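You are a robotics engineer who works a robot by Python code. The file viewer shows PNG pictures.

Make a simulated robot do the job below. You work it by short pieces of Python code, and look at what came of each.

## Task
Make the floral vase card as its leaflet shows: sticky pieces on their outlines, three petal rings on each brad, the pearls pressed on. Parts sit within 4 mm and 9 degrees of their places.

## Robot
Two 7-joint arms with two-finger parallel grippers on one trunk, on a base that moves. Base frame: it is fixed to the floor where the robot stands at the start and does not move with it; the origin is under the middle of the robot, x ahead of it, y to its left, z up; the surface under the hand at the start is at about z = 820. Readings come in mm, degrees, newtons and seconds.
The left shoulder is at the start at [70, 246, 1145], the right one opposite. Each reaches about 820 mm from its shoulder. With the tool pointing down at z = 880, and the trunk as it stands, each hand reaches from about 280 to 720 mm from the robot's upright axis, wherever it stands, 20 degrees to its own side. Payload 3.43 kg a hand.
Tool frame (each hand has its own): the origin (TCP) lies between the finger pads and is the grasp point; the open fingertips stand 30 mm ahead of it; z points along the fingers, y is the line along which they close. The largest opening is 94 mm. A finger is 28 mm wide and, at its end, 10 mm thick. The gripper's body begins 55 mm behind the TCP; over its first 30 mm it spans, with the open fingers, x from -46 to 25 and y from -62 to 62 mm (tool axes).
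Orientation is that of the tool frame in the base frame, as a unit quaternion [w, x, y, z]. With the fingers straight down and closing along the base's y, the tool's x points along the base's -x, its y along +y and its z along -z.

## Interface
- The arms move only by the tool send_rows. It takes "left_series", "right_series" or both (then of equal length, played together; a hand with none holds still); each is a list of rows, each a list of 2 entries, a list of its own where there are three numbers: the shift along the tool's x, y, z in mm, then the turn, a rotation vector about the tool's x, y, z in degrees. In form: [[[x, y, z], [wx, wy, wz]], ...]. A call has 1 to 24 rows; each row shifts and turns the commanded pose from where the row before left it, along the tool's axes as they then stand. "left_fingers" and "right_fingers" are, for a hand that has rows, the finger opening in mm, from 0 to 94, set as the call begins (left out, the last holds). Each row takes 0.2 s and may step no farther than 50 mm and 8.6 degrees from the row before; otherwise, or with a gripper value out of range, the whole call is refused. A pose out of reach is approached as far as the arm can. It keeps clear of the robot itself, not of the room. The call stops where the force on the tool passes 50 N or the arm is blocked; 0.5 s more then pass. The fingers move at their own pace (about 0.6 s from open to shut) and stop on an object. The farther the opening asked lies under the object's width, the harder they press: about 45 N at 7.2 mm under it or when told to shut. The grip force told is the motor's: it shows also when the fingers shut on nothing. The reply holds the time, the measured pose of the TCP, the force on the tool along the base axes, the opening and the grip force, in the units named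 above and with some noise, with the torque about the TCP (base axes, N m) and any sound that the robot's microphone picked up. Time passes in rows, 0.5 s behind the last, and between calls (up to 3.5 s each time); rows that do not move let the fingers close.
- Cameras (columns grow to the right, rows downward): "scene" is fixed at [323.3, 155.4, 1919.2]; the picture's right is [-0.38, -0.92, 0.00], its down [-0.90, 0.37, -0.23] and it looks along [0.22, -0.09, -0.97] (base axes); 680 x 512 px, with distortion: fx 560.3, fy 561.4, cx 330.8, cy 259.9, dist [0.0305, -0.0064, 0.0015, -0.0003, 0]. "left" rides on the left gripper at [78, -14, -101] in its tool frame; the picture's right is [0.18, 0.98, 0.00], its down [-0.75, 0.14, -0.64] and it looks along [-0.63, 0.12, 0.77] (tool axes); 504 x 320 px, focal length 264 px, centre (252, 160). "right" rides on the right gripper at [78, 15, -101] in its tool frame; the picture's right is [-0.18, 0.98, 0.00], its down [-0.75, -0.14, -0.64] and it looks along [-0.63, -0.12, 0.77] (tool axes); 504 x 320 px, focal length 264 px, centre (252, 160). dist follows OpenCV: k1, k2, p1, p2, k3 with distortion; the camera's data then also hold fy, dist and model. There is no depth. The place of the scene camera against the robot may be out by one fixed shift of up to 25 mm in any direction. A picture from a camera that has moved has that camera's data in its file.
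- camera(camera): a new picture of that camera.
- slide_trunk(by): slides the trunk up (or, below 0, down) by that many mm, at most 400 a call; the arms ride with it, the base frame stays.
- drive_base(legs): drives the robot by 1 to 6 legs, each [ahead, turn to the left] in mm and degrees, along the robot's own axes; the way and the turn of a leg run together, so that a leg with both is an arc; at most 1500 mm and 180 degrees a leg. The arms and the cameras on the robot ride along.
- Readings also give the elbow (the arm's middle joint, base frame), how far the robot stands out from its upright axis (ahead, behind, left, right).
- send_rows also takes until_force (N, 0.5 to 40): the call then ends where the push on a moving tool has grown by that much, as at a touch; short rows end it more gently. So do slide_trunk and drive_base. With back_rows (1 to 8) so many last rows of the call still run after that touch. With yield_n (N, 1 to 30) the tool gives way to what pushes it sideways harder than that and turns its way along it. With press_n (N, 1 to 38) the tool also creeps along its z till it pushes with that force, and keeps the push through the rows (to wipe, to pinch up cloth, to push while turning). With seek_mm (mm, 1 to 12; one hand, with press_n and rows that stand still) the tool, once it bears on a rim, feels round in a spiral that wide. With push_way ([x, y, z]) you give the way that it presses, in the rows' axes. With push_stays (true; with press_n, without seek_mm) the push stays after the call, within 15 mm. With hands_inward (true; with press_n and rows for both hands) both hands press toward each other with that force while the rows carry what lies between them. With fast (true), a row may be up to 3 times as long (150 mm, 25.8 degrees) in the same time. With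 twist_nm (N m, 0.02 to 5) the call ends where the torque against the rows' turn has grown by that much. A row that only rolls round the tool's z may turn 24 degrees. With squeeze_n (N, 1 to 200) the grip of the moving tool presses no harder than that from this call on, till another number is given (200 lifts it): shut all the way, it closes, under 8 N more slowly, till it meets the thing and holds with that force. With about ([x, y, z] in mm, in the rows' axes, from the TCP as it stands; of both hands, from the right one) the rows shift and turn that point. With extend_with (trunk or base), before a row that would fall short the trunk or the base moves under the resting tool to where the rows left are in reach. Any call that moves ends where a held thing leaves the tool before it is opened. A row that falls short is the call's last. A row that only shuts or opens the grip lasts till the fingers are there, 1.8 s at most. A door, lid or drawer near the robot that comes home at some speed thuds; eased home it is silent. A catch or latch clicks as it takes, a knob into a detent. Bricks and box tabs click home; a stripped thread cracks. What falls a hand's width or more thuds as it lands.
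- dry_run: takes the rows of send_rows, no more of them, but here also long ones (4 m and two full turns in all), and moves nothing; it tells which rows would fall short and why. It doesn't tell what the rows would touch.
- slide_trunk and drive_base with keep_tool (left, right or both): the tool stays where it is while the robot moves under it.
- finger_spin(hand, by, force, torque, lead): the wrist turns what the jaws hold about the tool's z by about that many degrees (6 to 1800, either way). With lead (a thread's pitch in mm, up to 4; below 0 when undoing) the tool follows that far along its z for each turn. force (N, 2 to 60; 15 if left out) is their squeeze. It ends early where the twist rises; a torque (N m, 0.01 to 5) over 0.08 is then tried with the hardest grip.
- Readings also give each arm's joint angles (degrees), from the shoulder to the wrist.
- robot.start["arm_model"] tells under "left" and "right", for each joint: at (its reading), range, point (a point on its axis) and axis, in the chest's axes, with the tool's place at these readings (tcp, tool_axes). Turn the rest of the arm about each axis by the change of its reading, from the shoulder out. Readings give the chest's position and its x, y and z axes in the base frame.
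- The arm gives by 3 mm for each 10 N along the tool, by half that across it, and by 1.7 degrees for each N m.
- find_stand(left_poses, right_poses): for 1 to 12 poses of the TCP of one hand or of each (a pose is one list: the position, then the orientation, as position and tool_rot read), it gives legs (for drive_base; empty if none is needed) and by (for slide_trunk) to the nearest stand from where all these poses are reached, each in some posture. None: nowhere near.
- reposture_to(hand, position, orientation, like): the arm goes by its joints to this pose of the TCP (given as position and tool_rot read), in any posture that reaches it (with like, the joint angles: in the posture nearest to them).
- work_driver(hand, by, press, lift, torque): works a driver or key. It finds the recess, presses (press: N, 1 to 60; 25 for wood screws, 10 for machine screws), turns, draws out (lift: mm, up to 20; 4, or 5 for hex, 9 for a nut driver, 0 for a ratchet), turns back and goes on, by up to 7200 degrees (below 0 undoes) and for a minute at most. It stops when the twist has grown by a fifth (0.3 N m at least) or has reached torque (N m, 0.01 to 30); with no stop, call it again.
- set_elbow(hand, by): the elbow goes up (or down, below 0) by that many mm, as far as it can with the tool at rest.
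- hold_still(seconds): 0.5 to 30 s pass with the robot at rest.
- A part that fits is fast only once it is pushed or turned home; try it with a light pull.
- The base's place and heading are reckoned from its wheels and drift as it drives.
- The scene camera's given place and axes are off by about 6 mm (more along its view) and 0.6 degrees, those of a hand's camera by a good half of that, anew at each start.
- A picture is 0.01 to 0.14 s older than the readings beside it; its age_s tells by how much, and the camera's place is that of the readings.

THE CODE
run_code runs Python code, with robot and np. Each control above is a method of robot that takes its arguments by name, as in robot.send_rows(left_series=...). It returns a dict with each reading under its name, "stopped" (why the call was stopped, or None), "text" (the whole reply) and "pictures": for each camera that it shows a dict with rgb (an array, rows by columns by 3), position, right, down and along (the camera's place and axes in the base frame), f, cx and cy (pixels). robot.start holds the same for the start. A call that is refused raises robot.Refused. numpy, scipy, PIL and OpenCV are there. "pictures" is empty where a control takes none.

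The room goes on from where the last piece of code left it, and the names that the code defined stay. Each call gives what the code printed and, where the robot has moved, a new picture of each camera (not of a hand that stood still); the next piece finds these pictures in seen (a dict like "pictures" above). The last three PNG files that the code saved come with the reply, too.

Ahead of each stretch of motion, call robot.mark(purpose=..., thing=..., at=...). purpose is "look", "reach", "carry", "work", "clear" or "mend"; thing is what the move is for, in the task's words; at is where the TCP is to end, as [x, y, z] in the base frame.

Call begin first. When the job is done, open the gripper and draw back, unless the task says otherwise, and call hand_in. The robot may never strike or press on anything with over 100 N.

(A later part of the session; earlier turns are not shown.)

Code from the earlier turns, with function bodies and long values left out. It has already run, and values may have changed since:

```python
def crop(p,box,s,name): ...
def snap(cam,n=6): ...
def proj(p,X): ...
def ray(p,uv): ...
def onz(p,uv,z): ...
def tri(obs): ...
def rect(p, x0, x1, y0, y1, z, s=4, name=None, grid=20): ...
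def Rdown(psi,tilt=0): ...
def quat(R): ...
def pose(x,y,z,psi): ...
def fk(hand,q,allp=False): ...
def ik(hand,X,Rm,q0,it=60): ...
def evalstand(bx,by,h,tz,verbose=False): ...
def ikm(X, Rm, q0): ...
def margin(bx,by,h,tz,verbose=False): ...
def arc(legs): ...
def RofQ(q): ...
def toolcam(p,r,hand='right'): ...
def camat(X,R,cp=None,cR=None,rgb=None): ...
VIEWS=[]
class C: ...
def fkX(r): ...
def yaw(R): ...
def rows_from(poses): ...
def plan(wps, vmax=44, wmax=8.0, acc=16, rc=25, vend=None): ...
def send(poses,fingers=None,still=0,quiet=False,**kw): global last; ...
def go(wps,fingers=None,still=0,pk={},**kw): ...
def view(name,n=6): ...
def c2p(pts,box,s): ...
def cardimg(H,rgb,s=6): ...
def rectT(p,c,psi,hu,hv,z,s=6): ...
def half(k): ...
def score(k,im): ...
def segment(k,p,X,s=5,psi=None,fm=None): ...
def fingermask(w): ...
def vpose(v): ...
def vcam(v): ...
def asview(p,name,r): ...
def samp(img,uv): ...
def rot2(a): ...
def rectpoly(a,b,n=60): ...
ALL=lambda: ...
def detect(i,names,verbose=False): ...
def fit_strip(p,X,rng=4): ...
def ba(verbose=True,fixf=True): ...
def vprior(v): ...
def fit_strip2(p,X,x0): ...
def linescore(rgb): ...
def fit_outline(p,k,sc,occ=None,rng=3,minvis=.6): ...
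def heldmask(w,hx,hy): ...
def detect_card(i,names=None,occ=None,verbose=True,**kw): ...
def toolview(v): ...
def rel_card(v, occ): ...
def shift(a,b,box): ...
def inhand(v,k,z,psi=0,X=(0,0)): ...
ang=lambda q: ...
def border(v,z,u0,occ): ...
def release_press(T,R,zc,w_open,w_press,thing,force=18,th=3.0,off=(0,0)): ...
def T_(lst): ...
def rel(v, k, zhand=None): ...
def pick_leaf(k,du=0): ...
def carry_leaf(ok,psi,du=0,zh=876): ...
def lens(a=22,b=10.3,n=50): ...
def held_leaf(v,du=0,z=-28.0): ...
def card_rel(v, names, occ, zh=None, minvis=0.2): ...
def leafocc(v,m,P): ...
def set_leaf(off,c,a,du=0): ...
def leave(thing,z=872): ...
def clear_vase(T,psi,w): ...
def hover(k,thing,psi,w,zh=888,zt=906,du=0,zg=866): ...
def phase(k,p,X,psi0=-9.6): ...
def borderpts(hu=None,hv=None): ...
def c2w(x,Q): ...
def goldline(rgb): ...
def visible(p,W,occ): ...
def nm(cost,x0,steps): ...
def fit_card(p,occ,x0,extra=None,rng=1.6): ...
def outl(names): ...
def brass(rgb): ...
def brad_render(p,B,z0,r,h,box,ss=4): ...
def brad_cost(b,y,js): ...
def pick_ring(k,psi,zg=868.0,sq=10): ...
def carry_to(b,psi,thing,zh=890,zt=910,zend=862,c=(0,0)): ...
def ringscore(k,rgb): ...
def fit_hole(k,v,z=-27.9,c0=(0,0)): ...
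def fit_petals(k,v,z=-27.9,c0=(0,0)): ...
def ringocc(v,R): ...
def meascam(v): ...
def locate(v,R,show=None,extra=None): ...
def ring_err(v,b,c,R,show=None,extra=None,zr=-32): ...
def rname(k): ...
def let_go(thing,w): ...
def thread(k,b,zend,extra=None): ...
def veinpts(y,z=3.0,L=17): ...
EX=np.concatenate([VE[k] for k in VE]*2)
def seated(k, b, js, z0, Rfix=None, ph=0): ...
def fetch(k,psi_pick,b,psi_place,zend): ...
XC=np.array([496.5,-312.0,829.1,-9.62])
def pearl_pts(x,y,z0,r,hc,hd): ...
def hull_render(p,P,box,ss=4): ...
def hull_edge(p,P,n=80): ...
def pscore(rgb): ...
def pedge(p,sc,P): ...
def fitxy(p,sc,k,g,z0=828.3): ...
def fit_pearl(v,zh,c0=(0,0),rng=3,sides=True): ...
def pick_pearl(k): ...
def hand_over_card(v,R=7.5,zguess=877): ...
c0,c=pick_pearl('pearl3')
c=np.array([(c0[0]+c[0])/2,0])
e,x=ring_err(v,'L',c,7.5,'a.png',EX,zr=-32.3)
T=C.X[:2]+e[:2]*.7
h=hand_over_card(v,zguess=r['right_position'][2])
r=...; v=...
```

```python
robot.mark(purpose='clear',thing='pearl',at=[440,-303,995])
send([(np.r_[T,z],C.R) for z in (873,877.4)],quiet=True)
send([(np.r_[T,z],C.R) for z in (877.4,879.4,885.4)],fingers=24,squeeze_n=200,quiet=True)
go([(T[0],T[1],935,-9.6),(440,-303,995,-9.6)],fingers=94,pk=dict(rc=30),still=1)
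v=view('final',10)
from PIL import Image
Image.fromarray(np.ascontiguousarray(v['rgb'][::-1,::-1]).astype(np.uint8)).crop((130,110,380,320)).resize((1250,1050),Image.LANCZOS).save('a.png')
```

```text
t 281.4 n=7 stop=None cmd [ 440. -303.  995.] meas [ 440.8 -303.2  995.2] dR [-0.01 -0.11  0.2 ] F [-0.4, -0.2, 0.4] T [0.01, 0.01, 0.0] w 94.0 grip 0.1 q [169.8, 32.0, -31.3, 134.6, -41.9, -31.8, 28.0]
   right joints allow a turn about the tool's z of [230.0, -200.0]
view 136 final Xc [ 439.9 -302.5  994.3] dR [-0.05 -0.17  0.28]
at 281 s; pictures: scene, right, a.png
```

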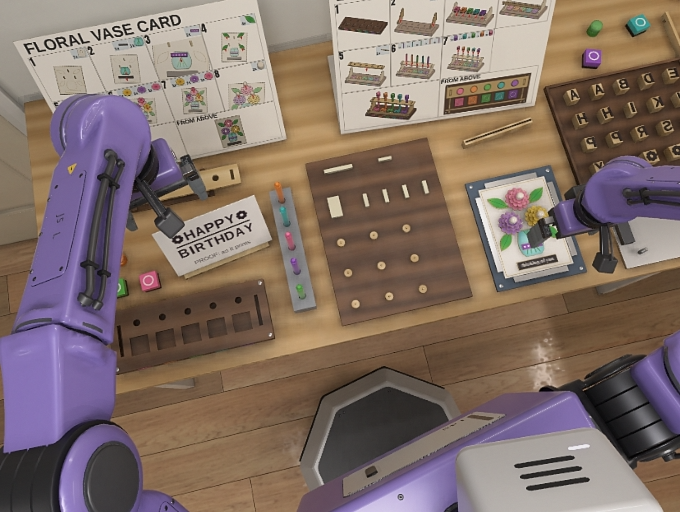

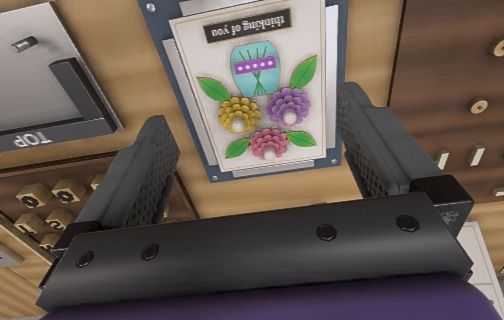

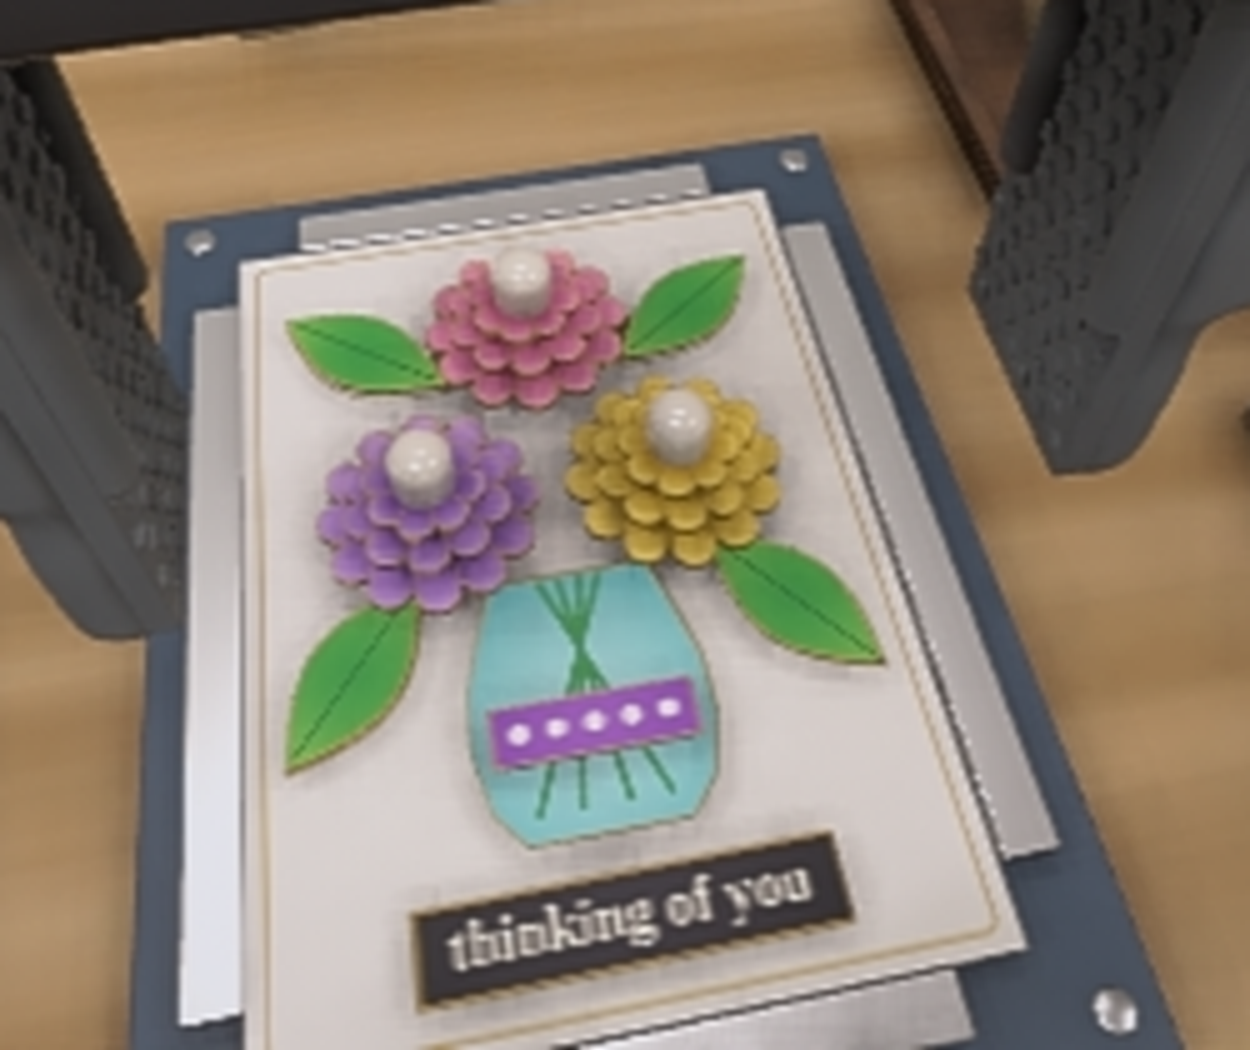

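```python
import cv2
p,Rm=meascam(v)
x,s,Q=fit_card(p,ringocc(v,7.5),XC,EX,rng=3.); print('card',x.round(2),round(s,1))
sc=5
U,V=np.meshgrid(np.arange(100,-100,-1/sc),np.arange(75,-75,-1/sc),indexing='ij')
W=c2w(x,np.c_[U.ravel(),V.ravel(),np.full(U.size,3.)])
d=W-p['position']; zc=d@p['along']
mx=(p['cx']+p['f']*(d@p['right'])/zc).reshape(U.shape).astype(np.float32); my=(p['cy']+p['f']*(d@p['down'])/zc).reshape(U.shape).astype(np.float32)
Image.fromarray(cv2.remap(np.asarray(v['rgb']).astype(np.uint8),mx,my,cv2.INTER_CUBIC)).save('a.png')
s0=robot.start['pictures']['scene']['rgb']; s1=robot.camera(camera='scene')['pictures']['scene']['rgb']
Image.fromarray(np.vstack([s0[:380],s1[:380]]).astype(np.uint8)).resize((1190,1330),Image.LANCZOS).save('b.png')
```

```text
card [ 496.55 -311.84  829.96   -9.62] 10.2
at 281 s; pictures: a.png, b.png
```

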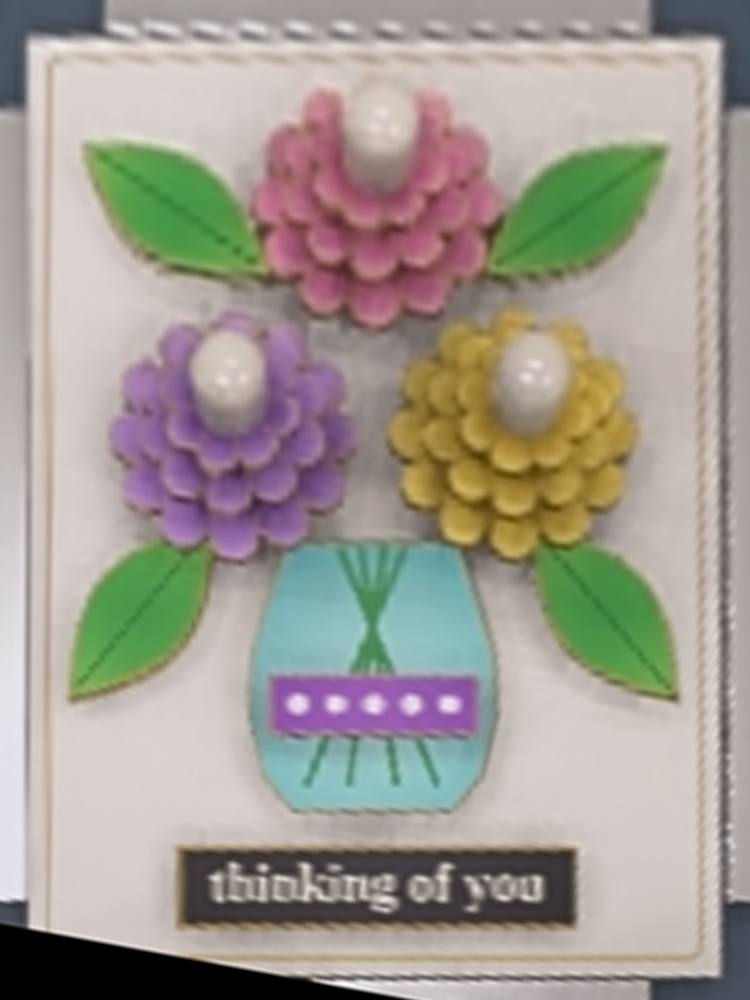

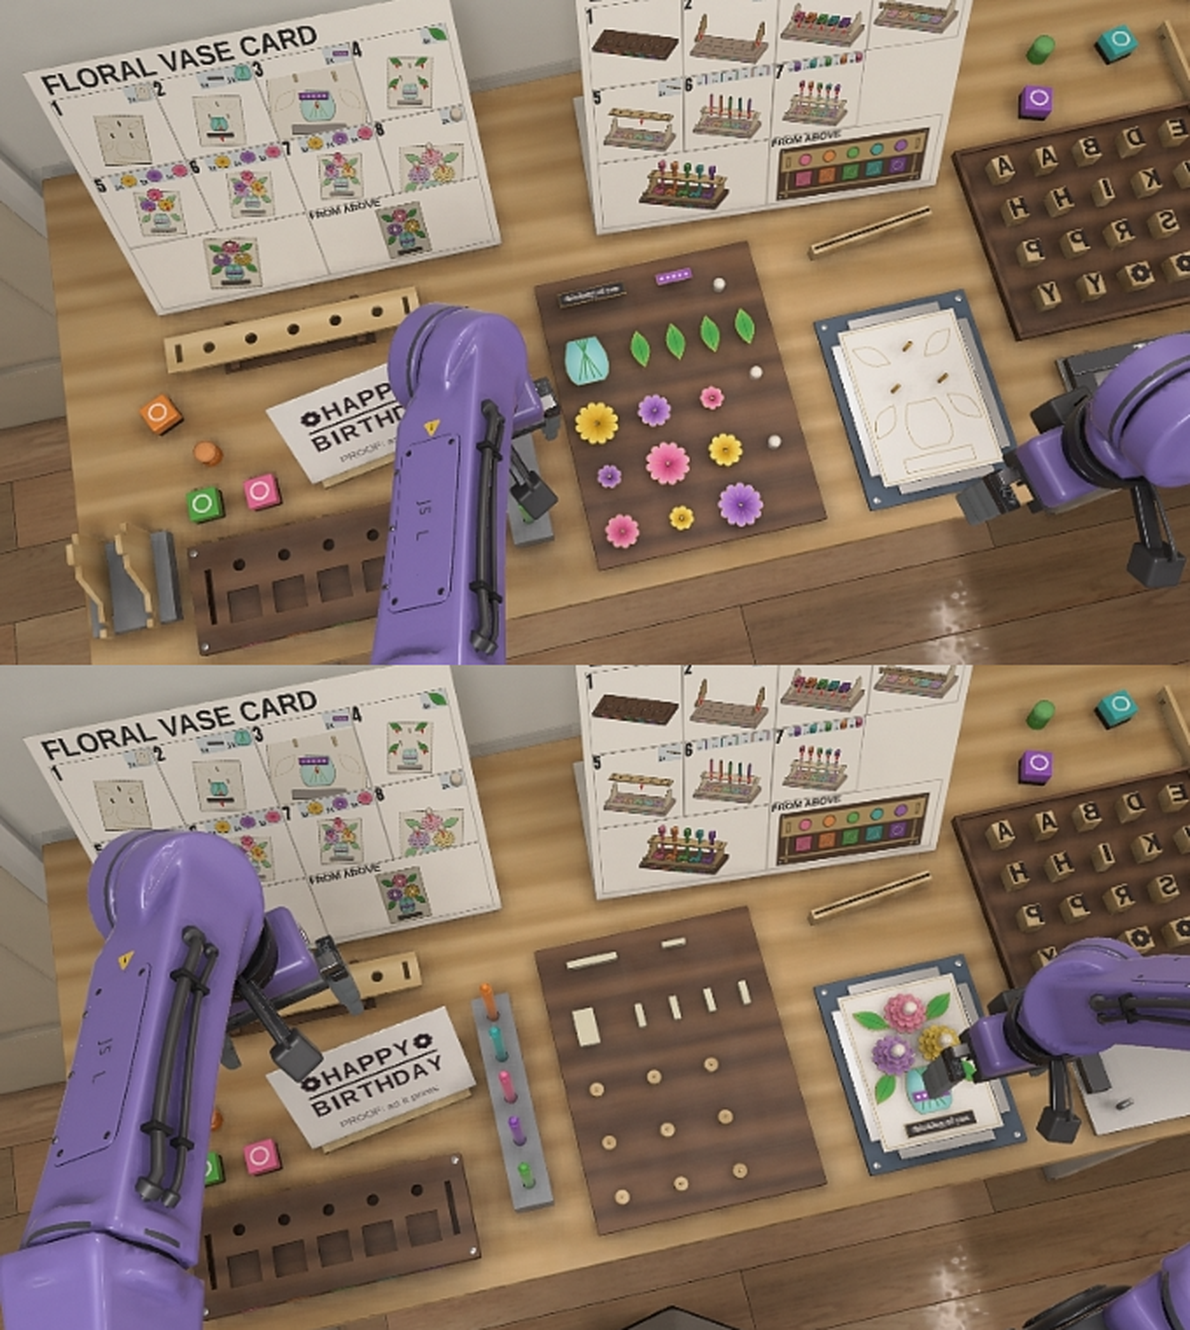

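Request:
hand_in()

```text
Handed in.
```

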